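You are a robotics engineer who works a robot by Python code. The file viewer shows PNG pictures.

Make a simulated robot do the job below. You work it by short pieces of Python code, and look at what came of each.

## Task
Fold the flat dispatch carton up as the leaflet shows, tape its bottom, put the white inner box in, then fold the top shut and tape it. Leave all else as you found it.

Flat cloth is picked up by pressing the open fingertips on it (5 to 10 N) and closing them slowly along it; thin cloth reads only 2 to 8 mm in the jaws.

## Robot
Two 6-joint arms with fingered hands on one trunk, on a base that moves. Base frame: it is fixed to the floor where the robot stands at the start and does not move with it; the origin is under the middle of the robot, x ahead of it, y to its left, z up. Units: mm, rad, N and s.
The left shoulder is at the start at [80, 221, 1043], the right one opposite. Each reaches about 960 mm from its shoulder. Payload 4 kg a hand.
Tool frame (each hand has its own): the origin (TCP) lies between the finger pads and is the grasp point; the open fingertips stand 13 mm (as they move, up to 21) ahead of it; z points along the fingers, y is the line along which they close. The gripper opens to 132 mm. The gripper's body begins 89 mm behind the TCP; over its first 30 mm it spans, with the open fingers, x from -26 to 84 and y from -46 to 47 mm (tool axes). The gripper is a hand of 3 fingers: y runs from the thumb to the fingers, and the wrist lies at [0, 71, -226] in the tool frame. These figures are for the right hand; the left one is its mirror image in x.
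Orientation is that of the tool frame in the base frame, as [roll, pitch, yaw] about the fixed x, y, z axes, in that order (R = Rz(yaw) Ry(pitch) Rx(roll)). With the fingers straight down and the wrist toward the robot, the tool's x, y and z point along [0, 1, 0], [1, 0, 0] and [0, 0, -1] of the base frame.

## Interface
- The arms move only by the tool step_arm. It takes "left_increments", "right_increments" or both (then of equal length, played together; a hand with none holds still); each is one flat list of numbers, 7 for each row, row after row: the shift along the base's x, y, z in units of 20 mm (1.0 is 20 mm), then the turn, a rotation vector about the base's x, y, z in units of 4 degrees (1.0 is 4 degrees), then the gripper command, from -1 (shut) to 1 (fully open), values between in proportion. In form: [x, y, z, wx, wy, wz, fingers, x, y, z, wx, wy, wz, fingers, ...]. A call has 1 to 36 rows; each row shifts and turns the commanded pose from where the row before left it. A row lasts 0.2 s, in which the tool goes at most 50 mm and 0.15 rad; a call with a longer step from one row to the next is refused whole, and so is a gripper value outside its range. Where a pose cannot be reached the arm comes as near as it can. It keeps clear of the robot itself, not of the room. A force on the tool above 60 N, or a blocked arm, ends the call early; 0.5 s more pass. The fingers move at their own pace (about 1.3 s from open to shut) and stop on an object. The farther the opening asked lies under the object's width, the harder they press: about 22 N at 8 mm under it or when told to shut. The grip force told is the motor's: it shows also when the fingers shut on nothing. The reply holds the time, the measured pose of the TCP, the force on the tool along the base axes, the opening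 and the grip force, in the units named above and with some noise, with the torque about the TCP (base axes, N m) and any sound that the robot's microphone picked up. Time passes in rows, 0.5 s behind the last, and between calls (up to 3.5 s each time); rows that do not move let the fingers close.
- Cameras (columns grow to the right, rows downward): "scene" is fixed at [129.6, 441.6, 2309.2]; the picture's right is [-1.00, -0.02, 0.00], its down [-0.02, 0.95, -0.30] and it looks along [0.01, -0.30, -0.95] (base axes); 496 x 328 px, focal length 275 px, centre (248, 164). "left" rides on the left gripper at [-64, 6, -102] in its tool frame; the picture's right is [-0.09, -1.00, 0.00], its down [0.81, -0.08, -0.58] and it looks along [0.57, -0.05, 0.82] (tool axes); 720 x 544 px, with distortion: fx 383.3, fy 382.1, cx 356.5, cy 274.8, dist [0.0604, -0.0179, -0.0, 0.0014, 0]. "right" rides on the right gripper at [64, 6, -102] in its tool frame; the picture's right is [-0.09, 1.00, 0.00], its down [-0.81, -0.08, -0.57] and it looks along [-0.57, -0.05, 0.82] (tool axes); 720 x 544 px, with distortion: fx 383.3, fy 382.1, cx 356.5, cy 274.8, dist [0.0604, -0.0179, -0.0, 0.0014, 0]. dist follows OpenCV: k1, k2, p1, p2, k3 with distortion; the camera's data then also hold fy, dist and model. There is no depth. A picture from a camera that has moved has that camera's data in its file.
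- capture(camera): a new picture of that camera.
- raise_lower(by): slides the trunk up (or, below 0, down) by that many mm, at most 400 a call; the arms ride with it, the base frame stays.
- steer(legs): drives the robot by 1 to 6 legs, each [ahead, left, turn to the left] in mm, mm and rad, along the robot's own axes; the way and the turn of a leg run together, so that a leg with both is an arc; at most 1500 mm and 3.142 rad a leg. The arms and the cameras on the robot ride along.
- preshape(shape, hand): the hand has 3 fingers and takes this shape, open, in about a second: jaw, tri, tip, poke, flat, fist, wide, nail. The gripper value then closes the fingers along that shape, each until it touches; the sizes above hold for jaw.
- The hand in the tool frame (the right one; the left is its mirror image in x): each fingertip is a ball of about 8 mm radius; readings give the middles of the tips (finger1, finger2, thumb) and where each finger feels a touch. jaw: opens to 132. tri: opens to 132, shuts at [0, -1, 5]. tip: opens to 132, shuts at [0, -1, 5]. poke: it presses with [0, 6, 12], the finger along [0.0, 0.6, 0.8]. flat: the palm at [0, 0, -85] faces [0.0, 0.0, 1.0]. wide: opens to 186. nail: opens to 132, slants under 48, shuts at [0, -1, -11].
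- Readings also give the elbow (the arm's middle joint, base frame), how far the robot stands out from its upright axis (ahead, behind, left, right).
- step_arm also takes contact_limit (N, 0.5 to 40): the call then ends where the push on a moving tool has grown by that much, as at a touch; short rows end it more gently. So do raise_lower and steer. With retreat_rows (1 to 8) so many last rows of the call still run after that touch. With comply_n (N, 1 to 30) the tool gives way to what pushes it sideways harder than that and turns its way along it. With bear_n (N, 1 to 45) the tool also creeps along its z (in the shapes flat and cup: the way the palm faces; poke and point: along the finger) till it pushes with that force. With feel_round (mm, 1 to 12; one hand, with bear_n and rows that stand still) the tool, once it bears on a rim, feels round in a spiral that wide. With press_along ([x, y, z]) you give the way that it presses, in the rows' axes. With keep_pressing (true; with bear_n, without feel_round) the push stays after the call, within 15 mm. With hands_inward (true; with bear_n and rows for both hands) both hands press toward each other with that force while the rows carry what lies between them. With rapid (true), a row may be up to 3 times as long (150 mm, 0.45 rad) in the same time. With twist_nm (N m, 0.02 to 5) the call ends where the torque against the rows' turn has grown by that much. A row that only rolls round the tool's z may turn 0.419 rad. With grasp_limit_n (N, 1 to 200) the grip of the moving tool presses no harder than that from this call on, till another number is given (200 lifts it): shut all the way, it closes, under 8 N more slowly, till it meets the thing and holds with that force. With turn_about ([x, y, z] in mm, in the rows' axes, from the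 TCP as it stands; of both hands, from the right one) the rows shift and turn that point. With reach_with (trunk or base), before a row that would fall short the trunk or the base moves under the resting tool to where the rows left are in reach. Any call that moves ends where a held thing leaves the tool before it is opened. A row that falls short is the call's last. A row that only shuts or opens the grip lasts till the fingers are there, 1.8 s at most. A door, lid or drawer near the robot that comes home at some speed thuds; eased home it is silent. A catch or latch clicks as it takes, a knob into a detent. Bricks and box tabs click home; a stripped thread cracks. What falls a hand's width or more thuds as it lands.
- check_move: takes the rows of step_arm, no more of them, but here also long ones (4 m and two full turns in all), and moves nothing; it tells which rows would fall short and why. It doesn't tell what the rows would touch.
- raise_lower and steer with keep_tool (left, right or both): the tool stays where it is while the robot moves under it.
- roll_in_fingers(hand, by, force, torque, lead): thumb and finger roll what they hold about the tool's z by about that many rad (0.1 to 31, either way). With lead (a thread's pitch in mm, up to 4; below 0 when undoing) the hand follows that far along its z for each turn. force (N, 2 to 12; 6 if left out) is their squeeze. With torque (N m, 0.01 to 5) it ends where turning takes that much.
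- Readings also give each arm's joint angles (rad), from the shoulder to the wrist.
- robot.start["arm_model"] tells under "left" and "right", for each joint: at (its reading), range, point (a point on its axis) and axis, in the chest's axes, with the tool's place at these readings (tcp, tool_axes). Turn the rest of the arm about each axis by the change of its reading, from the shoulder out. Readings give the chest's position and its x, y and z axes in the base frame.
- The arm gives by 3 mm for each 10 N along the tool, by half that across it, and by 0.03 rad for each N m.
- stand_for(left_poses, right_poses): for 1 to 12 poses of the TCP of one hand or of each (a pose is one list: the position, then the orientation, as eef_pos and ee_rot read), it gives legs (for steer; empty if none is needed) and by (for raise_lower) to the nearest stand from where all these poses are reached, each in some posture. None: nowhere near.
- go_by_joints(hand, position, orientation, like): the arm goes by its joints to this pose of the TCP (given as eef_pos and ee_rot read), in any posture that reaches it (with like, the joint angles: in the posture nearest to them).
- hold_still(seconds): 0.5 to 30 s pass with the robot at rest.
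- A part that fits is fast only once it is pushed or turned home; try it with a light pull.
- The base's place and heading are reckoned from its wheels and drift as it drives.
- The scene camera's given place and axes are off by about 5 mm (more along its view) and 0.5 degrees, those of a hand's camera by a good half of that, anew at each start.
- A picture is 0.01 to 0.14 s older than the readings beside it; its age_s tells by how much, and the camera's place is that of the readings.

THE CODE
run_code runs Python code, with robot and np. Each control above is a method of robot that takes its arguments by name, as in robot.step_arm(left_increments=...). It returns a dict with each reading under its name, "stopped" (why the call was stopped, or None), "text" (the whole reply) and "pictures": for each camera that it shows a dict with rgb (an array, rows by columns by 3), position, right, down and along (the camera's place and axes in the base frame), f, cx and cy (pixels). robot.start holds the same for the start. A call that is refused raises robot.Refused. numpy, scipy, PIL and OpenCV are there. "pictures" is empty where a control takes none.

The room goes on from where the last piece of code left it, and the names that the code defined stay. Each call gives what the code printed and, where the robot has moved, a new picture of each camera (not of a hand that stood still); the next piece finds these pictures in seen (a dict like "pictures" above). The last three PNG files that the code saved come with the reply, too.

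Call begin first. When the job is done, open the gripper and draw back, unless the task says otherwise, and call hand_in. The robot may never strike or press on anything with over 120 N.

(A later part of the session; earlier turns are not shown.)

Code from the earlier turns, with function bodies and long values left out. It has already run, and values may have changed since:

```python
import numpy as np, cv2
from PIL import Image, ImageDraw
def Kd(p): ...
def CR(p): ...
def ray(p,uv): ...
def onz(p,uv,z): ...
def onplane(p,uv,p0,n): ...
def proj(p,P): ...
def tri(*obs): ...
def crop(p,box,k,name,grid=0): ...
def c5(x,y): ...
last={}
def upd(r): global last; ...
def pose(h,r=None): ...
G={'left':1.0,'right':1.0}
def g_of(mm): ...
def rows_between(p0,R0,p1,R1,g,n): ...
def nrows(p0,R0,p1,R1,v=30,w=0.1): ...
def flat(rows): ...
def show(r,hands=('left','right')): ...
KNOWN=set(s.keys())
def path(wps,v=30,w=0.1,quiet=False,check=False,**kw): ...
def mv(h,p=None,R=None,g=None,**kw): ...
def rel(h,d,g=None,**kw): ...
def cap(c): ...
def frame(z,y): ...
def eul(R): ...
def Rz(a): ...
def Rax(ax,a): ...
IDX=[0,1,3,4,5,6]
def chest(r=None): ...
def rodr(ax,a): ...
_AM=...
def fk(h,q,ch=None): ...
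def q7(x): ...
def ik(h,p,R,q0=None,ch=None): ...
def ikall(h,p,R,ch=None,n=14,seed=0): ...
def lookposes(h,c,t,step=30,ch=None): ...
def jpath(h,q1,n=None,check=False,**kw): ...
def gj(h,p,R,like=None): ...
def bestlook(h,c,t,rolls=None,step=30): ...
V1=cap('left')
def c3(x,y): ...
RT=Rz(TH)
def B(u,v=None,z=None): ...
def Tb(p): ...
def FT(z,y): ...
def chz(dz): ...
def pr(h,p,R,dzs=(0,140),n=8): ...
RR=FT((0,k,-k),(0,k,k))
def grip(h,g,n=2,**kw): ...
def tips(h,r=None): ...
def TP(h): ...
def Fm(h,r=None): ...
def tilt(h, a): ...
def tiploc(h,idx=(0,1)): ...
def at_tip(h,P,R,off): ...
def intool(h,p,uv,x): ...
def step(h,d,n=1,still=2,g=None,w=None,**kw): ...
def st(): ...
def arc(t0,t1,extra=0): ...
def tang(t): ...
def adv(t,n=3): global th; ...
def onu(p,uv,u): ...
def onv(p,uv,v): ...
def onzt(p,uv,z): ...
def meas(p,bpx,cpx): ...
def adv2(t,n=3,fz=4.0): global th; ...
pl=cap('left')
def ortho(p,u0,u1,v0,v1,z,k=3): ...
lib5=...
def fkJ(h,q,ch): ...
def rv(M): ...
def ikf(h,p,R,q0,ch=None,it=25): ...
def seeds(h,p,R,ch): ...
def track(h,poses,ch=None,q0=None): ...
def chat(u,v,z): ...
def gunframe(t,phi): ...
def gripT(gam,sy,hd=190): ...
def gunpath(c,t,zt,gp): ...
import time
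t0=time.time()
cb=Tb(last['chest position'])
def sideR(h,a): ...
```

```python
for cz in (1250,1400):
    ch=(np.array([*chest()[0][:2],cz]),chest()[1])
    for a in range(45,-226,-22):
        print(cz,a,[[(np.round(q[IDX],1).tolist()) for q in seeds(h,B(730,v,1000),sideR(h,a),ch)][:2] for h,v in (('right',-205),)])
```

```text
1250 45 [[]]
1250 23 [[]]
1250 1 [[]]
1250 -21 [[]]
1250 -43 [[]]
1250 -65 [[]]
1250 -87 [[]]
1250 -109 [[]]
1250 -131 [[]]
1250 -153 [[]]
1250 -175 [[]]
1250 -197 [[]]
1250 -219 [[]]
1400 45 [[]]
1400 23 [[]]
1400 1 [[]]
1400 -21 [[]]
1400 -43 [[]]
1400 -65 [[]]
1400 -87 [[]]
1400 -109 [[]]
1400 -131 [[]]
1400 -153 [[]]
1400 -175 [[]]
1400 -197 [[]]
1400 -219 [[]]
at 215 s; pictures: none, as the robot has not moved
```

```python
def rv(M):
    w=np.array([M[2,1]-M[1,2],M[0,2]-M[2,0],M[1,0]-M[0,1]]); n=np.linalg.norm(w)
    return w/n*np.arctan2(n,np.trace(M)-1) if n>1e-9 else w*0
for cz in (1250,1350,1430,1500):
    ch=(np.array([*chest()[0][:2],cz]),chest()[1])
    for a0 in (20,0,-20,-45,-70,-90,-110):
        out=[]
        for h,v in (('right',-205),('left',52)):
            P=[(B(730,v,975),sideR(h,a0))]+[(B(730,v,1050),sideR(h,a0-d)) for d in (0,30,60,90)]+[(B(730,v,975),sideR(h,a0-90))]
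            m,Qs=track(h,P,ch); out.append((round(float(m),2),None if Qs is None else np.round(Qs[0][IDX],1).tolist()))
        if min(o[0] for o in out)>0.1: print(cz,a0,out)
```

```text
1250 -45 [(0.34, [0.3, 0.3, 1.7, -2.1, 1.6, 1.2]), (0.35, [0.3, 0.3, 1.7, -2.1, 1.6, 1.2])]
1250 -70 [(0.51, [0.3, 0.3, 1.7, -1.9, 1.3, 0.8]), (0.51, [0.3, 0.3, 1.7, -1.9, 1.3, 0.8])]
1250 -90 [(0.27, [0.3, 0.3, 1.7, -1.7, 1.2, 0.4]), (0.28, [0.3, 0.3, 1.6, -1.7, 1.2, 0.4])]
1350 -20 [(0.21, [0.3, 0.4, 1.4, -2.2, 1.7, 1.3]), (0.22, [0.2, 0.4, 1.4, -2.2, 1.7, 1.3])]
1350 -45 [(0.47, [0.3, 0.3, 1.5, -2.1, 1.4, 0.9]), (0.48, [0.3, 0.3, 1.5, -2.1, 1.4, 0.9])]
1350 -70 [(0.31, [0.3, 0.2, 1.5, -1.9, 1.2, 0.5]), (0.31, [0.3, 0.2, 1.4, -1.9, 1.2, 0.5])]
1430 0 [(0.14, [0.3, 0.4, 1.1, -2.3, 1.7, 1.3]), (0.15, [0.2, 0.5, 1.0, -2.3, 1.7, 1.4])]
1430 -20 [(0.34, [0.3, 0.4, 1.2, -2.2, 1.5, 1.1]), (0.35, [0.2, 0.4, 1.1, -2.2, 1.5, 1.1])]
1430 -45 [(0.33, [0.3, 0.3, 1.2, -2.0, 1.3, 0.7]), (0.31, [0.3, 0.3, 1.2, -2.0, 1.3, 0.7])]
1500 0 [(0.28, [0.3, 0.5, 0.7, -2.3, 1.5, 1.1]), (0.29, [0.2, 0.6, 0.7, -2.3, 1.5, 1.1])]
at 215 s; pictures: none, as the robot has not moved
```

```python
offT=tiploc('right',(2,))
r=path({'right':[(at_tip('right',(732,-190,1040),RR,offT),RR)]},quiet=True)
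step('right',(0,0,-30),n=10,still=0,contact_limit=2.5); step('right',(0,0,0)); st(); print(tips('right'))
th=85.5
for t in [85.5,90,96,102,106,109.5,104,97,90]: adv2(t)
step('right',(0,0,15),n=4); step('right',(0,-40,25),n=3); st()
p=cap('right'); pl=cap('left'); Image.fromarray(pl['rgb']).save('a.png')
```

```text
STOP stopped in row 8 (right hand): the force on the tool changed by as much as was asked; the commanded pose now l
  > right_touch: [-, -, [-0.5, -15.9, 9.0]]
  > right_touch: [-, -, [0.0, -17.1, 10.1]]
R [ 731.115 -179.389 1034.441] [-0.277  0.055  3.02 ] 3.9 | L [ 709.138  144.995 1073.715] [ 0.498 -0.336  0.12 ]
[[ 719.186 -173.752 1038.909]
 [ 742.987 -175.199 1038.625]
 [ 731.171 -189.216 1025.788]]
  > right_touch: [-, -, [-0.2, -15.8, 10.6]]
85.5 Ft 0.17 R [ 731.162 -179.584 1034.34 ] [-1.205 -0.495  4.12 ] 3.1 | L [ 708.929  144.975 1073.815] [ 0.141 -0.042 -0.06 ]
  > right_touch: [-, -, [0.6, -17.2, 10.1]]
90 Ft -0.52 R [ 732.145 -164.826 1033.897] [-0.015  0.518  4.32 ] 4.6 | L [ 709.097  145.191 1073.715] [-0.056  0.172  0.3  ]
  > right_touch: [-, -, [-0.3, -17.9, 10.4]]
96 Ft 0.13 R [ 731.058 -149.222 1032.897] [-0.357  0.345  4.55 ] 3.9 | L [ 708.895  145.17  1073.815] [-0.183  0.391  0.22 ]
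  > right_touch: [-, -, [0.4, -16.9, 9.0]]
102 Ft 0.06 R [ 731.072 -130.12  1030.597] [-1.686  0.744  3.79 ] 4.0 | L [ 708.875  145.268 1073.815] [ 0.094 -0.011  0.08 ]
  > right_touch: [-, -, [0.4, -17.1, 10.2]]
106 Ft 0.76 R [ 731.573 -117.25  1026.603] [-0.841  0.163  3.33 ] 4.3 | L [ 709.175  145.309 1073.715] [-0.016  0.078 -0.07 ]
  > right_touch: [-, -, [-0.3, -17.0, 10.0]]
109.5 Ft 0.62 R [ 731.37  -107.901 1022.987] [-0.963  0.26   2.59 ] 3.8 | L [ 709.175  145.309 1073.715] [-0.092  0.246  0.22 ]
  > right_touch: [-, -, [-0.2, -16.7, 11.5]]
104 Ft 0.15 R [ 731.141 -123.542 1027.576] [0.224 0.496 2.62 ] 2.4 | L [ 709.293  145.231 1073.715] [ 0.007  0.063 -0.15 ]
  > right_touch: [-, -, [-0.5, -16.7, 9.7]]
97 Ft -0.01 R [ 732.015 -143.904 1032.192] [0.962 0.383 3.04 ] 4.9 | L [ 709.314  145.133 1073.615] [-0.296  0.194 -0.67 ]
  > right_touch: [-, -, [0.6, -16.4, 9.8]]
90 Ft -0.19 R [ 732.195 -164.42  1034.416] [1.328 0.193 4.88 ] 3.8 | L [ 709.195  145.211 1073.715] [-0.006  0.08  -0.13 ]
R [ 731.501 -206.402 1071.621] [ 0.065 -0.313  0.38 ] 4.4 | L [ 709.41   144.792 1073.548] [ 0.106 -0.264 -0.39 ]
at 233 s; pictures: scene, right, a.png
```

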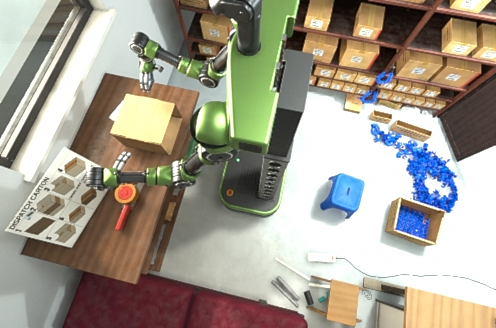

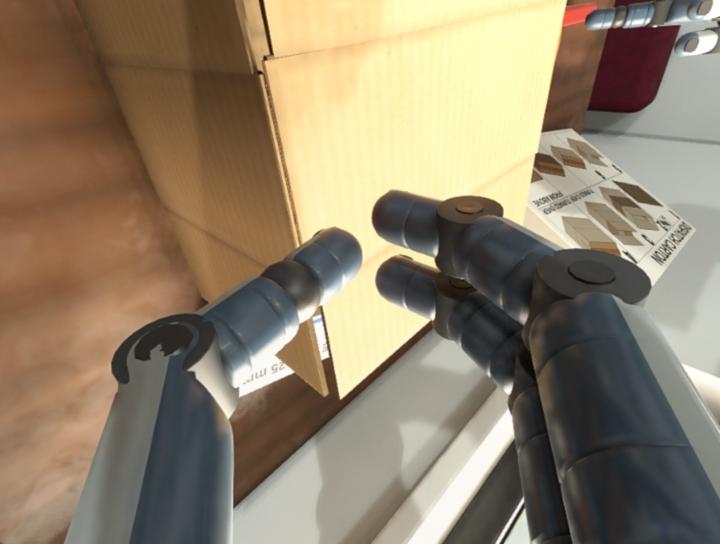

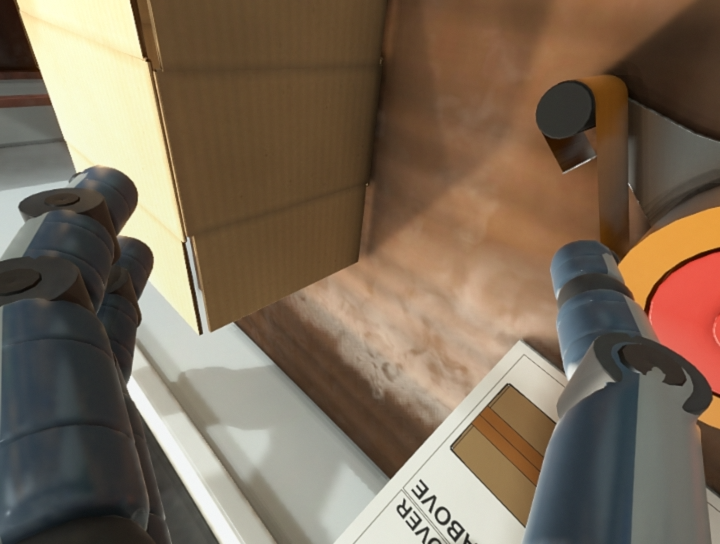

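```python
print('B',onzt(p,(104,66),839),onzt(p,(168,210),839),'C',onzt(p,(263,57),1017),onzt(p,(308,300),1017),'farflap',onzt(p,(338,399),1017))
print('A',onzt(pl,(383,60),839),onzt(pl,(369,183),839),'D',onzt(pl,(150,61),1017),onzt(pl,(186,240),1017),'farflap',onzt(pl,(200,335),1017))
QT={}
for h,v in (('right',-290),('left',130)):
    S=[q for q in seeds(h,B(700,v,1120),sideR(h,-45),chest()) if q[5]>0]; QT[h]=S[0]; print(h,S[0])
    q0=np.array(last[h+'_joint angles'])
    for kk in np.linspace(0,1,9):
        a,b,pts=fk(h,q0+(S[0]-q0)*kk); print(np.round(Tb(a)),np.round(Tb(pts[5])))
```

```text
B [ 686.24  -195.478  839.   ] [ 785.448 -193.749  839.   ] C [ 679.367 -193.708 1017.   ] [ 786.069 -196.492 1017.   ] farflap [ 871.818 -189.643 1017.   ]
A [681.684  41.191 839.   ] [781.897  41.978 839.   ] D [ 680.04    47.433 1017.   ] [ 780.31    47.922 1017.   ] farflap [ 870.481   40.548 1017.   ]
right [ 0.477  0.291  0.     1.438 -2.047  1.583  0.826]
[ 730. -211. 1076.] [ 731. -321. 1285.]
[ 847. -311. 1071.] [ 727. -348. 1271.]
[ 918. -410. 1131.] [ 721. -374. 1257.]
[ 942. -455. 1221.] [ 713. -400. 1242.]
[ 932. -434. 1288.] [ 704. -425. 1228.]
[ 900. -375. 1300.] [ 693. -449. 1213.]
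[ 849. -317. 1256.] [ 680. -472. 1199.]
[ 780. -288. 1185.] [ 666. -495. 1184.]
[ 700. -290. 1120.] [ 650. -515. 1170.]
left [ 0.436  0.288  0.     1.444 -2.051  1.564  0.838]
[ 709.  202. 1026.] [ 708.  312. 1236.]
[ 804.  300. 1015.] [ 701.  318. 1227.]
[ 871.  385. 1074.] [ 695.  324. 1219.]
[ 906.  409. 1166.] [ 688.  330. 1211.]
[ 912.  363. 1241.] [ 680.  335. 1202.]
[ 890.  278. 1263.] [ 673.  341. 1194.]
[ 842.  196. 1233.] [ 665.  346. 1186.]
[ 775.  146. 1175.] [ 658.  351. 1178.]
[ 700.  130. 1120.] [ 650.  356. 1170.]
at 233 s; pictures: none, as the robot has not moved
```

```python
def jshow(h,qs,n=6):
    q0=np.array(last[h+'_joint angles'])
    for q1 in qs:
        for kk in np.linspace(0,1,n)[1:]:
            a,b,pts=fk(h,q0+(q1-q0)*kk); print('  ',np.round(Tb(a)),'wr',np.round(Tb(pts[5])),'el',np.round(Tb(pts[3])))
        q0=q1
def jgo(h,qs,**kw):
    for q1 in qs:
        r=jpath(h,q1,v=40,w=0.13,quiet=True,**kw)
        err=np.abs(np.array(r[h+'_joint angles'])-q1).max()
        if r['stopped'] or err>0.15: print('jgo problem',err,r[h+'_joint angles'],r['text']); return False
    print(h,'at',TP(h),r[h+'_joint angles']); return True
q0=np.array(last['left_joint angles']); qa=q0.copy(); qa[1]=0.35; qa[3]=2.0; qa[5]=-1.6
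qb=QT['left'].copy(); qb[1]=0.35; qb[3]=2.0
jshow('left',[qa,qb,QT['left']])
ok=jgo('left',[qa,qb,QT['left']])
ok=jgo('right',[QT['right']])
```

```text
[ 729.  208. 1054.] wr [ 697.  308. 1266.] el [ 383.  203. 1171.]
   [ 747.  214. 1086.] wr [ 682.  303. 1295.] el [ 379.  202. 1169.]
   [ 760.  218. 1122.] wr [ 665.  297. 1324.] el [ 375.  201. 1166.]
   [ 769.  220. 1162.] wr [ 645.  291. 1350.] el [ 371.  199. 1164.]
   [ 773.  222. 1204.] wr [ 623.  283. 1375.] el [ 367.  198. 1162.]
   [ 847.  346. 1342.] wr [ 619.  293. 1375.] el [ 365.  202. 1162.]
   [ 814.  339. 1498.] wr [ 615.  304. 1375.] el [ 364.  206. 1162.]
   [ 765.  219. 1528.] wr [ 611.  313. 1375.] el [ 362.  209. 1162.]
   [ 730.  128. 1428.] wr [ 607.  323. 1375.] el [ 361.  213. 1162.]
   [ 687.  124. 1304.] wr [ 603.  333. 1375.] el [ 359.  217. 1162.]
   [ 698.  129. 1270.] wr [ 621.  342. 1338.] el [ 355.  215. 1160.]
   [ 704.  132. 1233.] wr [ 635.  348. 1299.] el [ 351.  213. 1158.]
   [ 707.  133. 1196.] wr [ 644.  353. 1257.] el [ 348.  211. 1156.]
   [ 705.  133. 1158.] wr [ 650.  355. 1214.] el [ 344.  210. 1154.]
   [ 700.  130. 1120.] wr [ 650.  356. 1170.] el [ 340.  208. 1153.]
left at [ 700.147  130.186 1122.7  ] [0.438, 0.288, 0.0, 1.447, -2.044, 1.569, 0.841]
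right at [ 700.525 -288.333 1120.5  ] [0.473, 0.284, 0.0, 1.45, -2.044, 1.581, 0.841]
at 258 s; pictures: scene, right, left
```

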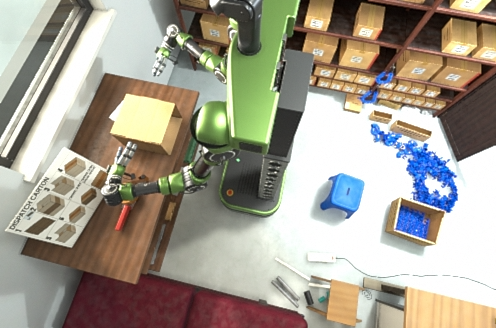

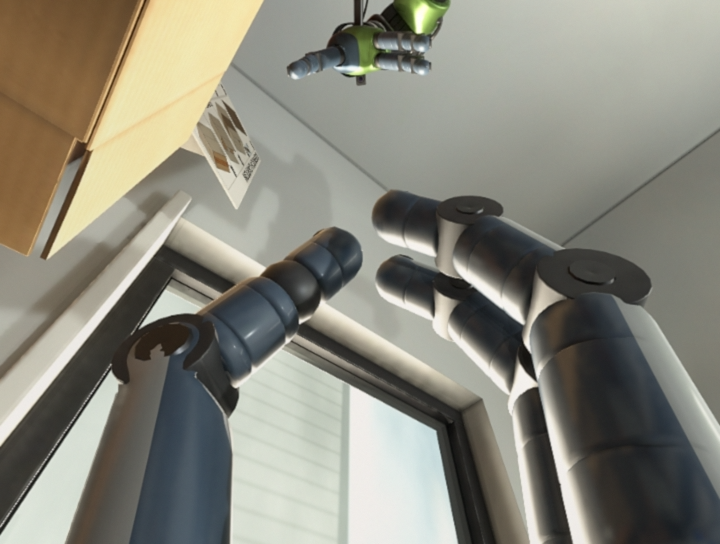

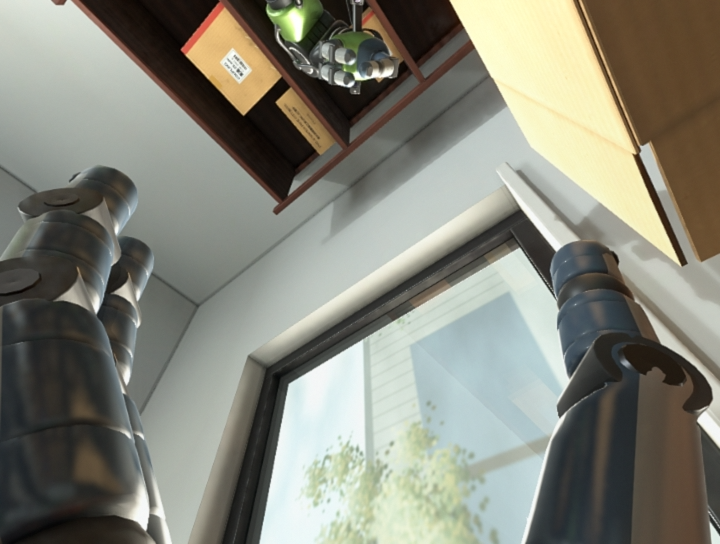

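```python
g45=g_of(45)
def both(dl,dr,n=1,still=2,wl=None,wr=None,**kw):
    rows={}
    for h,d,w in (('left',dl,wl),('right',dr,wr)):
        ww=[0,0,0] if w is None else list(B(w)/n/4.)
        rows[h+'_increments']=flat([list(B(d)/n/20.)+ww+[G[h]]]*n+[[0,0,0,0,0,0,G[h]]]*still)
    r=upd(robot.step_arm(**rows,**kw))
    if r['stopped']: print('STOP',r['stopped'][:110])
    for l in r['text'].split('\n'):
        kk=l.split(':')[0]
        if kk not in KNOWN and not any(x in kk for x in ('mean force','joints allow','stops so far','stopped in','at ')): print('  >',l)
    return r
def st2(): print('R',TP('right'),Fm('right'),'| L',TP('left'),Fm('left'))
r=path({'left':[(B(744,100,1080),sideR('left',-10),g45)],'right':[(B(744,-255,1080),sideR('right',-10),g45)]},quiet=True)
r=upd(robot.raise_lower(by=-35))
r=path({'left':[(B(744,85,965),sideR('left',-10)),(B(744,68,965),)],'right':[(B(744,-237,965),sideR('right',-10)),(B(744,-220,965),)]})
print(tips('left'),tips('right'),last['left_joint angles'],last['right_joint angles'])
```

```text
left pos [741.3 -82.1 962. ] rot [ 1.569 -0.171 -0.199] F [-0.2, -0.6, 0.8] open 44.2 gf 0.1
right pos [ 685.1 -366.5  963.1] rot [1.567 0.173 2.94 ] F [0.7, 0.5, 0.3] open 45.4 gf 0.0
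  > left joints allow a turn about the tool's z of: [1.745, -0.349]
  > right joints allow a turn about the tool's z of: [0.524, -1.745]
  > stops so far: 1
[[725.328  65.096 989.576]
 [748.915  65.418 992.838]
 [748.47   66.106 930.756]] [[ 728.749 -215.711  990.295]
 [ 751.317 -214.654  994.75 ]
 [ 750.481 -216.023  932.166]] [0.271, 0.52, 0.0, 0.784, -2.264, 1.504, 1.058] [0.29, 0.517, 0.0, 0.794, -2.26, 1.511, 1.054]
at 263 s; pictures: scene, right, left
```

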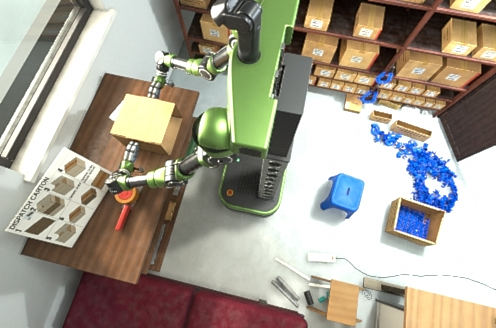

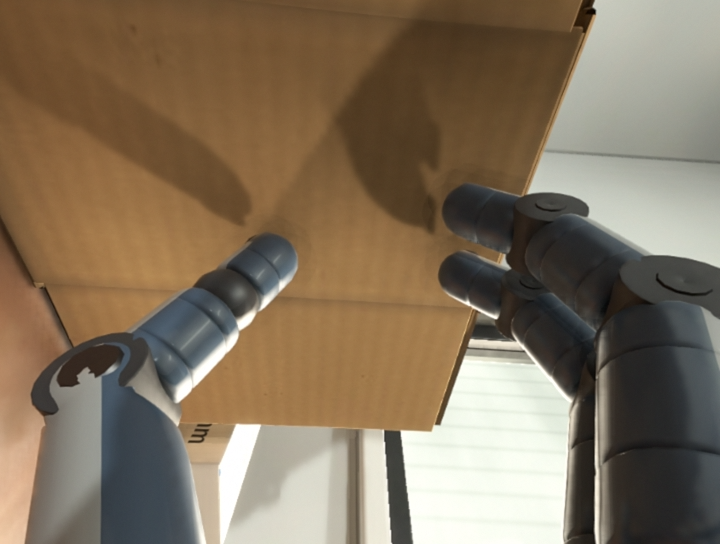

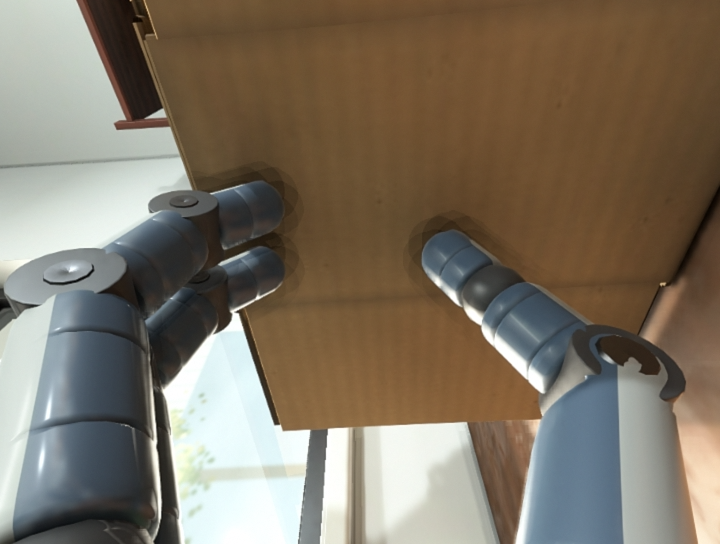

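```python
both((0,-10,0),(0,9,0),n=3); st2()
for i in range(10):
    both((0,-1.2,0),(0,1.2,0)); st2()
    if min(Fm('left')[1],-Fm('right')[1])>4.5: break
print(tips('left'),tips('right'))
```

```text
> left_touch: [[-11.9, 29.9, 13.9], [10.8, 30.1, 14.9], [-0.5, -34.0, 13.9]]
  > right_touch: [[12.3, 29.7, 13.8], [-11.2, 30.2, 13.8], [1.4, -34.1, 14.0]]
R [ 745.794 -214.009  964.6  ] [-0.532 -8.821  0.41 ] | L [744.726  60.886 964.2  ] [-0.581  9.265  0.12 ]
  > left_touch: [[-12.5, 29.8, 13.7], [9.8, 29.9, 14.8], [-2.2, -34.6, 13.9]]
  > right_touch: [[12.8, 31.1, 14.4], [-11.4, 30.3, 15.0], [0.6, -33.9, 13.1]]
R [ 746.03  -214.164  966.2  ] [ -0.353 -11.511   0.44 ] | L [745.233  61.399 964.   ] [-0.06  11.435  0.14 ]
[[728.088  56.392 991.592]
 [751.681  56.788 994.807]
 [751.147  56.818 932.53 ]] [[ 728.81  -209.596  994.53 ]
 [ 752.844 -209.33   999.312]
 [ 751.683 -210.515  935.014]]
at 265 s; pictures: scene, right, left
```

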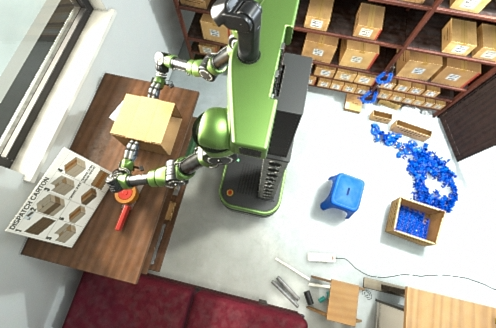

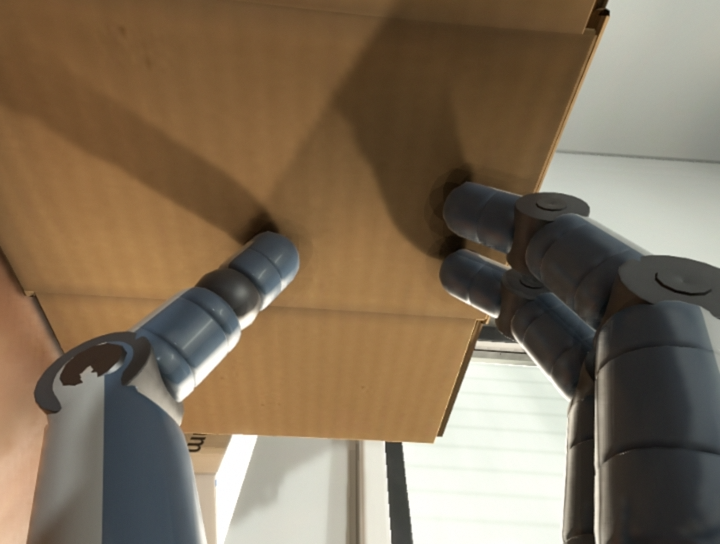

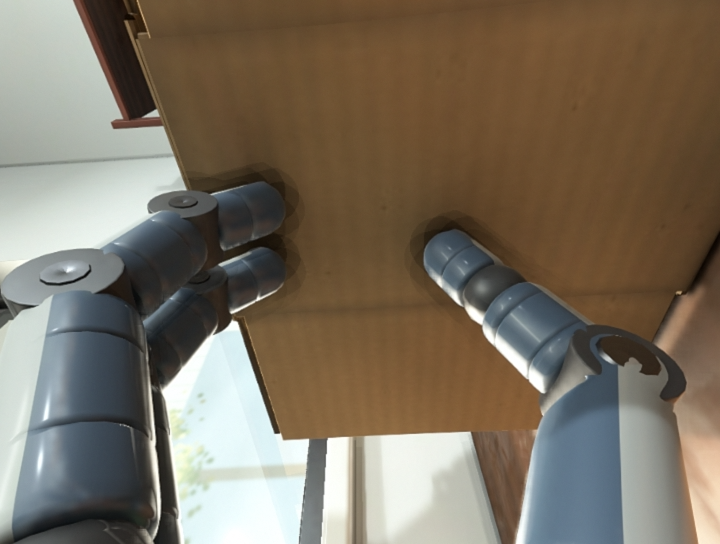

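```python
both((0,1.7,0),(0,-1.7,0)); st2()
both((0,0,30),(0,0,30),n=4); st2()
both((-20,-35,65),(-20,-35,65),n=8); st2()
both((-25,0,0),(-25,0,0),n=12,wl=(0,-45,0),wr=(0,-45,0)); st2()
both((-25,0,0),(-25,0,0),n=12,wl=(0,-45,0),wr=(0,-45,0)); st2()
print(tips('left'),tips('right'))
```

```text
> left_touch: [[-12.7, 29.9, 13.9], [11.0, 29.9, 13.4], [-1.6, -33.0, 14.3]]
  > right_touch: [[11.8, 31.0, 15.0], [-10.7, 30.3, 15.2], [1.4, -34.0, 13.7]]
R [ 745.99  -213.968  966.5  ] [-0.161 -9.183 -0.01 ] | L [744.936  61.849 964.1  ] [-0.038  9.898 -0.72 ]
  > left_touch: [[-12.3, 30.7, 13.2], [10.5, 32.0, 14.6], [-1.3, -35.1, 14.2]]
  > right_touch: [[12.9, 30.3, 14.5], [-10.1, 30.7, 15.2], [2.5, -35.0, 15.9]]
R [ 746.409 -215.005  992.7  ] [  0.191 -10.438  -0.53 ] | L [743.038  61.149 992.4  ] [-0.095 10.57  -0.22 ]
  > left_touch: [[-13.2, 31.3, 14.0], [9.3, 30.7, 15.4], [-2.4, -34.7, 14.4]]
  > right_touch: [[10.5, 31.0, 14.7], [-11.6, 30.7, 15.2], [-1.1, -33.8, 16.0]]
R [ 725.655 -248.918 1058.8  ] [  0.358 -10.802  -0.41 ] | L [ 725.164   27.628 1058.   ] [-0.421 10.615 -0.47 ]
  > left_touch: [[-12.2, 29.7, 14.2], [11.1, 29.5, 13.9], [-1.4, -34.1, 13.2]]
  > right_touch: [[10.8, 30.7, 15.1], [-12.0, 31.0, 13.3], [-1.1, -33.6, 13.8]]
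R [ 700.808 -249.264 1059.1  ] [  0.163 -10.403  -0.4  ] | L [ 699.95    26.594 1059.   ] [-0.172 10.789 -0.66 ]
  > left_touch: [[-10.6, 25.1, 12.7], [11.7, 21.6, 12.7], -]
  > right_touch: [[12.0, 31.5, 14.9], [-12.3, 29.0, 14.5], [-0.2, -33.3, 13.7]]
R [ 676.891 -247.681 1059.4  ] [ 0.234 -8.673 -0.38 ] | L [ 674.57    26.852 1057.8  ] [-0.28   8.847 -0.42 ]
[[ 649.498   22.83  1040.647]
 [ 650.489   22.251 1066.38 ]
 [ 700.021   25.464 1062.037]] [[ 648.079 -242.329 1042.218]
 [ 645.835 -243.205 1066.29 ]
 [ 708.192 -244.439 1064.93 ]]
at 276 s; pictures: scene, right, left
```

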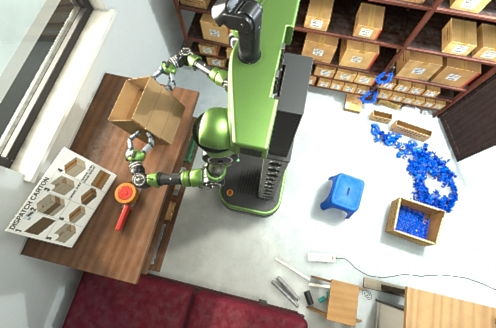

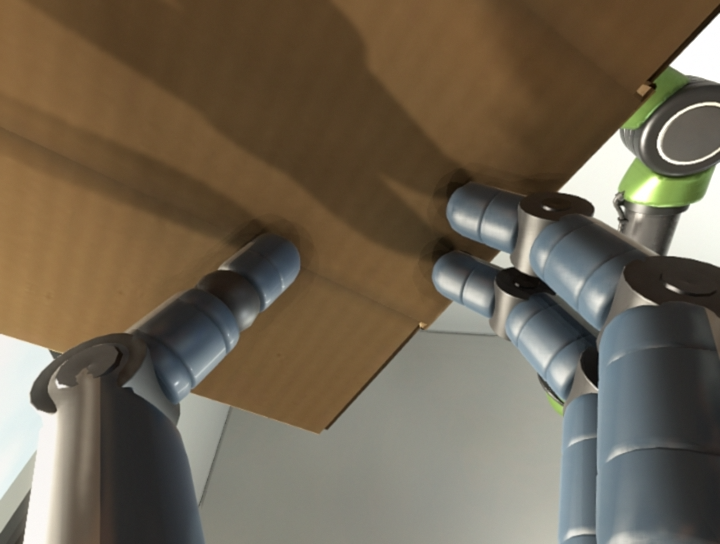

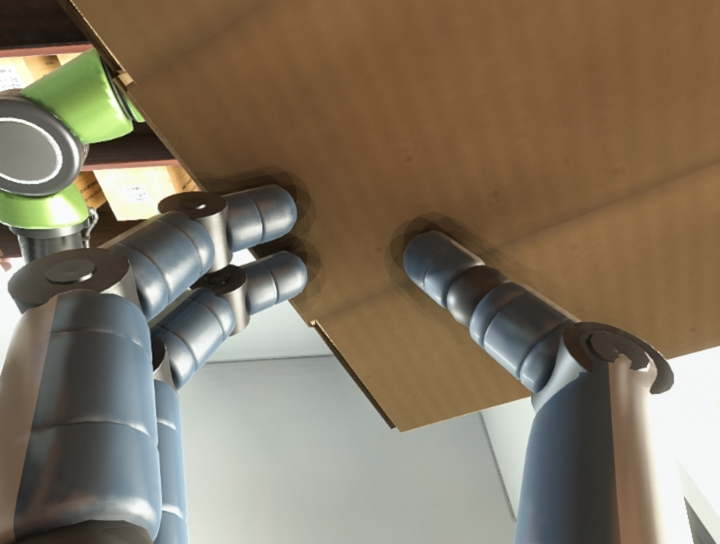

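```python
p=seen['right']; pl=seen['left']
a=[onv(p,x,-235) for x in [(0,127),(420,325),(645,90),(322,432)]]; print(a)
print(np.degrees(np.arctan2(a[0][2]-a[1][2],a[0][0]-a[1][0])), np.degrees(np.arctan2(a[1][0]-a[2][0],a[1][2]-a[2][2])))
a=[onv(pl,x,14.5) for x in [(720,160),(313,323),(127,79),(400,431)]]; print(a)
print(np.degrees(np.arctan2(a[0][2]-a[1][2],a[0][0]-a[1][0])), np.degrees(np.arctan2(a[1][0]-a[2][0],a[1][2]-a[2][2])))
print(RT.T@pose('left')[1]); print(RT.T@pose('right')[1]); print(last['text'])
```

```text
[array([ 778.681, -235.   , 1032.427]), array([ 647.903, -235.   , 1097.571]), array([ 603.606, -235.   , 1008.677]), array([ 684.938, -235.   , 1173.625])]
-26.47935870756113 26.487460545090954
[array([ 783.547,   14.5  , 1042.045]), array([ 655.618,   14.5  , 1097.305]), array([ 619.168,   14.5  , 1007.281]), array([ 689.358,   14.5  , 1173.255])]
-23.36247921638323 22.042770173763216
[[-0.168 -0.986  0.   ]
 [ 0.001 -0.    -1.   ]
 [ 0.986 -0.168  0.001]]
[[ 0.171 -0.985 -0.004]
 [-0.001 -0.004  1.   ]
 [-0.985 -0.171 -0.001]]
time: 276.1
left_eef_pos: [666.0, -110.5, 1057.8]
left_ee_rot: [-1.566, -1.402, 2.933]
left_wrist_force: [1.8, 7.3, -1.5]
left_mean force: [1.52, 8.72, -0.42]
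left_ft_torque: [0.09, -0.04, -0.16]
left_opening: 39.7
left_finger_force: 0.0
left_shape: jaw
left_fingertips: [[-12.7, 27.6, 4.0], [12.5, 22.3, 4.6], [-0.1, -25.8, 1.4]]
left_touch: [[-10.6, 25.1, 12.7], [11.7, 21.6, 12.7], -]
left_joint angles: [0.255, 0.082, 0.0, 1.459, -1.438, 1.15, -0.215]
left_elbow: [299.5, 105.6, 1097.0]
right_eef_pos: [612.6, -379.8, 1059.4]
right_ee_rot: [-1.579, 1.399, -0.208]
right_wrist_force: [-1.2, -6.1, -0.3]
right_mean force: [-1.53, -8.54, -0.38]
right_ft_torque: [0.01, 0.04, 0.16]
right_opening: 44.9
right_finger_force: 0.1
right_shape: jaw
right_fingertips: [[12.0, 31.3, 5.5], [-12.1, 29.4, 4.6], [-0.1, -31.8, 3.1]]
right_touch: [[12.0, 31.5, 14.9], [-12.3, 29.0, 14.5], [-0.2, -33.3, 13.7]]
right_joint angles: [0.433, 0.143, 0.0, 1.388, -1.445, 1.314, -0.208]
right_elbow: [220.1, -388.8, 1101.3]
left joints allow a turn about the tool's z of: [1.396, -1.92]
right joints allow a turn about the tool's z of: [1.745, -1.222]
trunk travel left (down, up): [-719.0, 121.0]
robot x, y, heading: [112.7, -98.6, -0.196]
stands out: [615.0, 290.0, 383.0, 461.0]
chest position: [115.3, -102.0, 1466.8]
chest axes: [[0.981, -0.1938, -0.0023], [0.1938, 0.981, 0.0002], [0.0022, -0.0006, 1.0]]
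stops so far: 1
at 276 s; pictures: none, as the robot has not moved
```

```python
both((-22,0,-25),(-22,0,-25),n=7,still=0,wl=(0,-27,0),wr=(0,-27,0))
both((0,0,-22),(0,0,-22),n=3); st2()
p=cap('right'); pl=cap('left')
```

```text
> left_touch: [[-15.9, 31.1, 13.5], [7.9, 32.2, 13.6], [-4.4, -34.7, 13.6]]
  > right_touch: [[11.1, 29.6, 14.2], [-13.5, 30.8, 14.5], [-1.5, -33.8, 14.9]]
  > left_touch: [[-11.5, 29.6, 13.8], [8.6, 28.4, 14.1], [0.3, -32.8, 14.0]]
  > right_touch: [-, [-11.2, 30.5, 14.2], [0.7, -35.3, 14.3]]
R [ 653.152 -249.432 1014.   ] [-1.012 -9.564  1.92 ] | L [ 654.073   27.203 1013.2  ] [0.268 9.849 0.1  ]
at 280 s; pictures: scene, right, left
```

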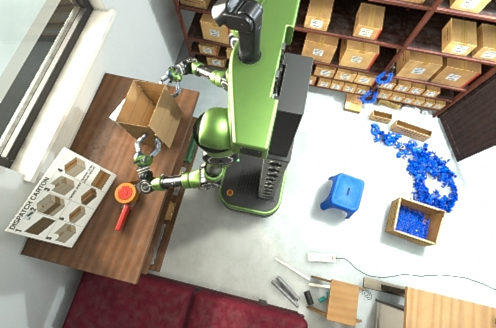

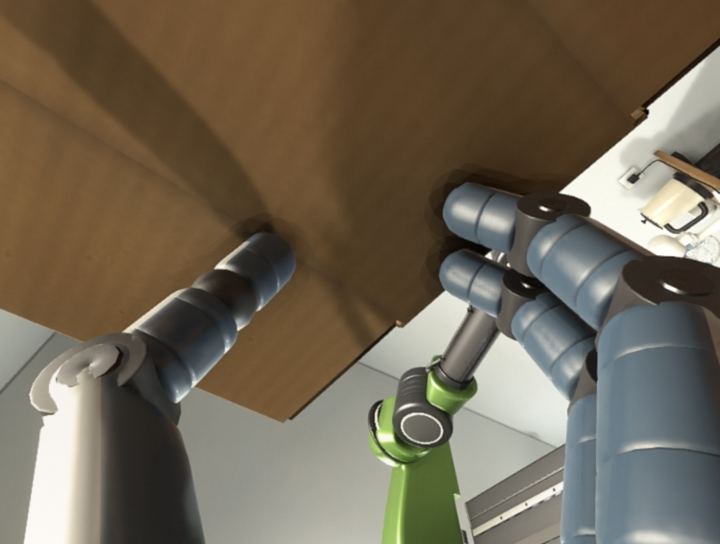

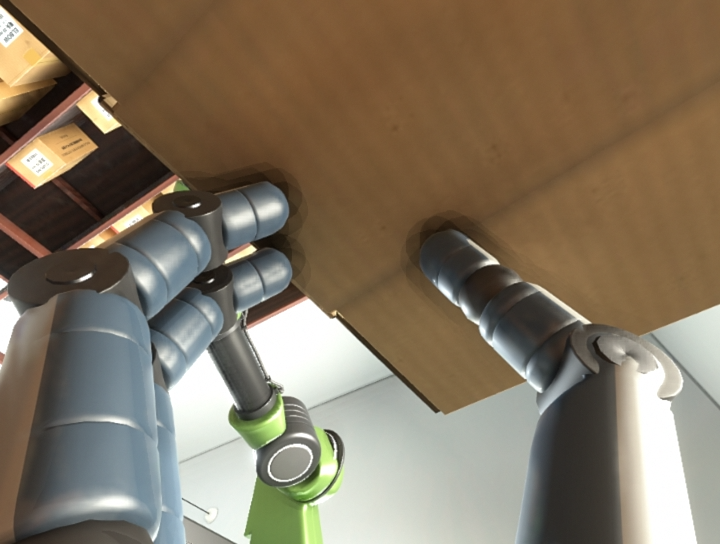

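```python
def tl(p,pts,v):
    a=[onv(p,x,v) for x in pts]; print(a)
    print(np.degrees(np.arctan2(a[0][2]-a[1][2],a[0][0]-a[1][0])), np.degrees(np.arctan2(a[1][0]-a[2][0],a[1][2]-a[2][2])))
tl(p,[(0,80),(396,323),(640,114),(288,420)],-236)
tl(pl,[(720,80),(335,315),(110,103),(442,414)],14)
```

```text
[array([ 756.968, -236.   , 1020.684]), array([ 620.448, -236.   , 1036.2  ]), array([ 609.184, -236.   ,  938.291]), array([ 628.553, -236.   , 1116.188])]
-6.484151203167446 6.562850787286642
[array([ 758.582,   14.   , 1024.719]), array([ 627.683,   14.   , 1040.164]), array([617.929,  14.   , 943.754]), array([ 637.008,   14.   , 1120.298])]
-6.729009289405148 5.777268970150167
at 280 s; pictures: none, as the robot has not moved
```

```python
both((-18,0,-13.5),(-18,0,-13.5),n=5,wl=(0,-6,0),wr=(0,-6,0)); st2()
both((0,8,0),(0,-8,0),n=5); st2()
both((0,45,10),(0,-55,10),n=4); st2()
```

```text
> left_touch: [[-11.3, 29.8, 15.2], [7.2, 31.5, 14.9], [-1.4, -35.3, 14.0]]
  > right_touch: [[11.1, 30.9, 14.3], [-12.8, 29.8, 13.7], [0.0, -35.3, 13.7]]
R [ 637.183 -248.756 1000.9  ] [-0.389 -8.822  1.93 ] | L [ 635.322   27.507 1000.9  ] [0.776 9.372 2.34 ]
R [ 635.422 -255.044  998.9  ] [-0.501 -0.196  0.2  ] | L [635.686  31.667 997.1  ] [ 0.314  0.014 -0.2  ]
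R [ 635.712 -309.21  1007.4  ] [-0.106 -0.328 -0.26 ] | L [ 635.705   74.971 1008.9  ] [-0.152 -0.205 -0.13 ]
at 285 s; pictures: scene, right, left
```

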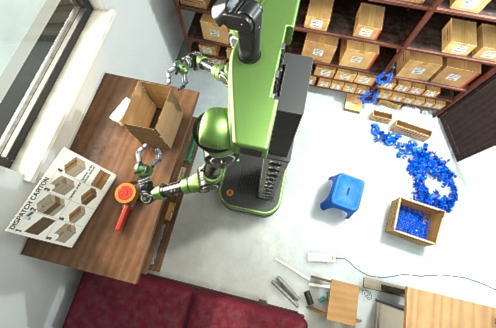

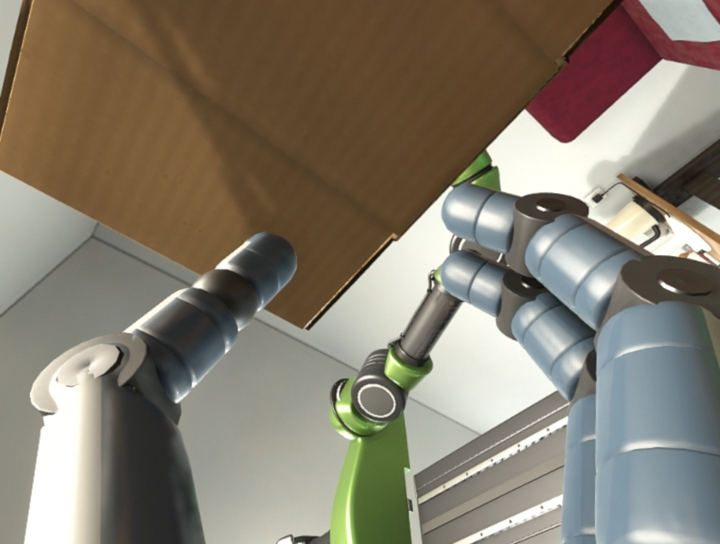

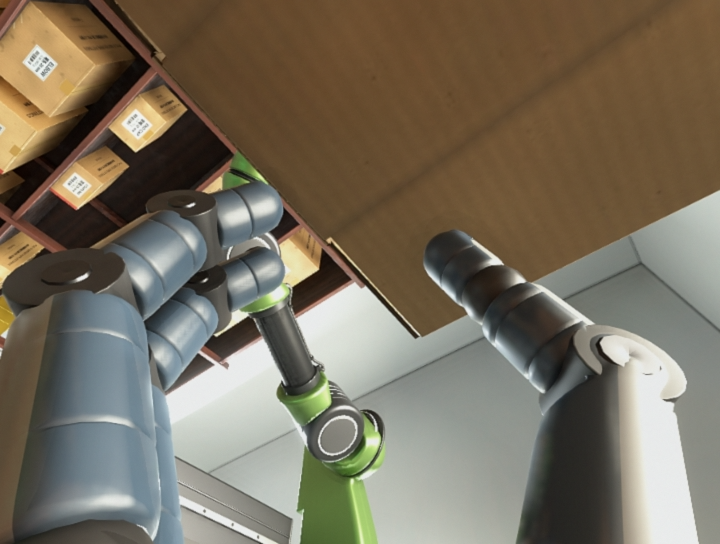

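```python
def tiltT(h,a):  # thumb on top
    c,s_=np.cos(np.radians(a)),np.sin(np.radians(a)); sg=1 if h=='right' else -1
    return FT((0,sg*c,-s_),(0,-sg*s_,-c))
for cz in (1467,1520,1580):
    ch=(np.array([*chest()[0][:2],cz]),chest()[1])
    for h,sg,vw in (('right',1,-236),('left',-1,14)):
        P=[(B(690,vw-sg*60,1200),tiltT(h,35)),(B(690,vw-sg*15,1090),tiltT(h,35)),(B(690,vw+sg*40,1075),tiltT(h,55)),(B(690,vw+sg*60,1010),tiltT(h,70))]
        m,Qs=track(h,P,ch,q0=[0.2,0.3,0,1.3,-1.5,1.6,-1.4]); print(cz,h,round(m,2),np.round(Qs[:,IDX],2).tolist())
```

```text
1467 right 0.09 [[0.45, 0.47, 1.56, -1.28, 1.92, -1.03], [0.37, 0.36, 1.41, -1.41, 1.9, -1.32], [0.19, 0.32, 1.64, -1.75, 1.83, -1.23], [0.06, 0.29, 1.62, -2.06, 1.78, -1.29]]
1467 left 0.21 [[0.3, 0.42, 1.65, -1.34, 1.8, -1.03], [0.21, 0.31, 1.48, -1.43, 1.77, -1.32], [0.03, 0.31, 1.65, -1.8, 1.7, -1.2], [-0.11, 0.3, 1.6, -2.1, 1.66, -1.23]]
1520 right 0.06 [[0.45, 0.43, 1.47, -1.33, 1.95, -1.17], [0.37, 0.36, 1.26, -1.46, 1.92, -1.49], [0.19, 0.29, 1.52, -1.79, 1.8, -1.37], [0.06, 0.27, 1.5, -2.08, 1.71, -1.42]]
1520 left 0.18 [[0.3, 0.38, 1.56, -1.37, 1.83, -1.17], [0.21, 0.31, 1.33, -1.47, 1.79, -1.48], [0.03, 0.28, 1.54, -1.82, 1.67, -1.34], [-0.11, 0.28, 1.48, -2.1, 1.58, -1.36]]
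1580 right 0.02 [[0.45, 0.41, 1.33, -1.4, 1.99, -1.35], [0.37, 0.39, 1.04, -1.53, 1.94, -1.69], [0.19, 0.28, 1.36, -1.82, 1.76, -1.54], [0.06, 0.27, 1.32, -2.09, 1.62, -1.58]]
1580 left 0.15 [[0.3, 0.35, 1.42, -1.42, 1.86, -1.33], [0.21, 0.33, 1.12, -1.51, 1.8, -1.67], [0.03, 0.27, 1.37, -1.83, 1.62, -1.5], [-0.11, 0.28, 1.3, -2.1, 1.49, -1.51]]
at 285 s; pictures: none, as the robot has not moved
```

```python
def foldR(h,a,yaw=15): return Rz(-yaw if h=='right' else yaw)@tiltT(h,a)
r=path({'left':[(B(640,85,1130),None,-1),(B(680,90,1200),foldR('left',40))],'right':[(B(640,-315,1130),None,-1),(B(680,-310,1200),foldR('right',40))]})
print(last['left_joint angles'],last['right_joint angles'],last['left_fingertips'])
```

```text
left pos [ 684.8  -48.8 1198.9] rot [-2.27   0.    -3.088] F [0.1, 0.0, -1.2] open 0.0 gf 22.2
right pos [ 604.6 -442.8 1203.1] rot [-2.267 -0.004 -0.465] F [0.4, -1.0, -0.8] open 0.0 gf 22.0
  > left joints allow a turn about the tool's z of: [0.524, -2.269]
  > right joints allow a turn about the tool's z of: [2.269, -0.349]
  > stops so far: 1
[0.354, 0.293, 0.0, 1.918, -1.508, 1.656, -0.93] [0.51, 0.353, 0.0, 1.833, -1.429, 1.766, -0.948] [[-12.1, 2.8, 4.1], [11.8, 2.2, 4.0], [0.5, -1.0, 1.5]]
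at 289 s; pictures: scene, right, left
```

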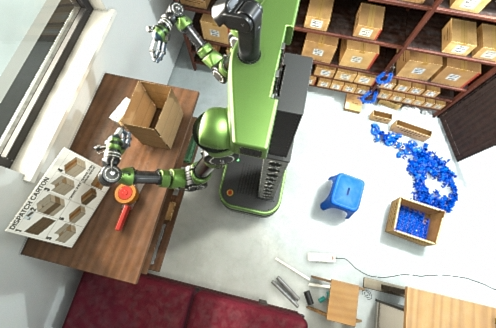

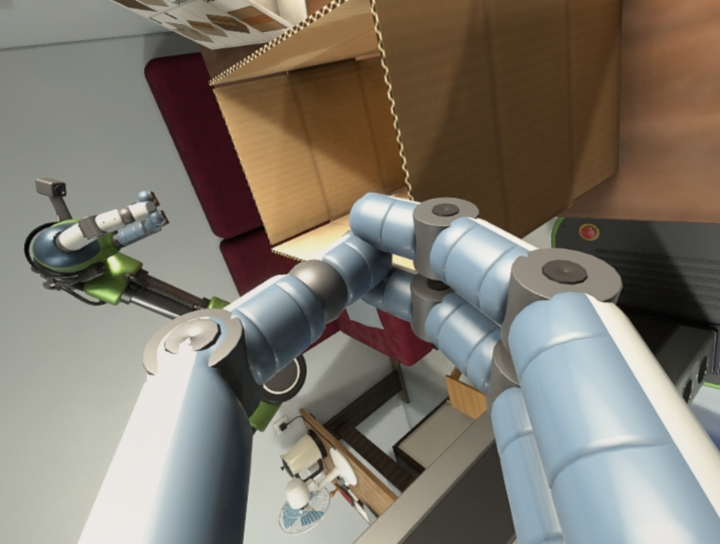

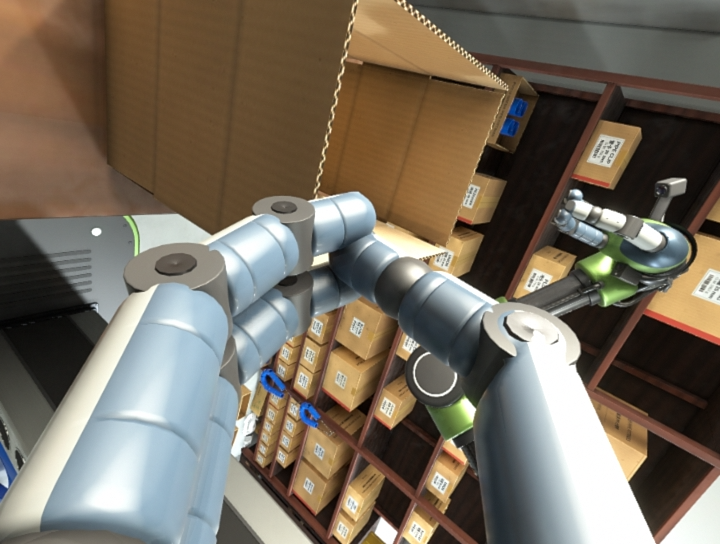

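```python
p=seen['right']; pl=seen['left']
print('far-left top',onzt(p,(210,82),1114),'near-left top',onzt(p,(272,249),1114),'right flap edge',onzt(p,(372,2),1111),onzt(p,(411,198),1111),'bottom near right',onzt(p,(617,172),843))
print('far-right top',onzt(pl,(507,90),1114),'near-right top',onzt(pl,(447,249),1114),'left flap edge',onzt(pl,(356,2),1111),onzt(pl,(316,192),1111),'bottom near left',onzt(pl,(108,163),843))
```

```text
far-left top [ 778.262   -8.164 1114.   ] near-left top [ 608.698   -8.118 1114.   ] right flap edge [ 765.71  -240.306 1111.   ] [ 669.664 -241.014 1111.   ] bottom near right [ 603.691 -238.834  843.   ]
far-right top [ 771.009 -220.483 1114.   ] near-right top [ 605.436 -224.538 1114.   ] left flap edge [ 766.435   13.196 1111.   ] [ 672.02    12.738 1111.   ] bottom near left [610.192  11.003 843.   ]
at 289 s; pictures: none, as the robot has not moved
```

```python
c0=np.array([0,2,4.])
def flapP(h,beta,uc,vh,zh,r=62,off=10.5):
    sg=1 if h=='right' else -1; b=np.radians(beta)
    P=np.array([uc,vh+sg*(r*np.sin(b)-off*np.cos(b)),zh+r*np.cos(b)+off*np.sin(b)])
    R=foldR(h,np.interp(beta,[0,45,90,115],[35,48,62,70]))
    return (B(P)-R@c0,R)
HV={'right':-236.5,'left':9.5}
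def fold2(betas,uc,zh,**kw):
    return path({h:[flapP(h,b,uc,HV[h],zh) for b in betas] for h in HV},**kw)
r=path({h:[(flapP(h,-25,691,HV[h],1021)[0]+[0,0,60],flapP(h,0,691,HV[h],1021)[1]),flapP(h,-20,691,HV[h],1021)] for h in HV},quiet=True)
for b in (0,15,30,45):
    r=fold2([b],691,1021,v=6,quiet=True); both((0,0,0),(0,0,0)); st2()
```

```text
R [ 692.239 -252.264 1088.1  ] [ 0.013 -0.11   0.08 ] | L [ 690.168   23.036 1085.3  ] [-0.159  0.079 -0.17 ]
R [ 690.32  -232.645 1088.4  ] [ 0.243 -3.984 -0.22 ] | L [ 691.231    8.04  1089.1  ] [ 0.005  3.871 -0.42 ]
R [ 689.372 -217.217 1085.3  ] [ 0.34  -4.454  0.31 ] | L [ 689.891  -11.13  1085.3  ] [0.044 4.819 0.78 ]
R [ 691.699 -198.864 1076.2  ] [-0.061 -3.403  1.88 ] | L [ 692.214  -26.784 1075.5  ] [-0.645  3.706  1.95 ]
at 303 s; pictures: scene, right, left
```

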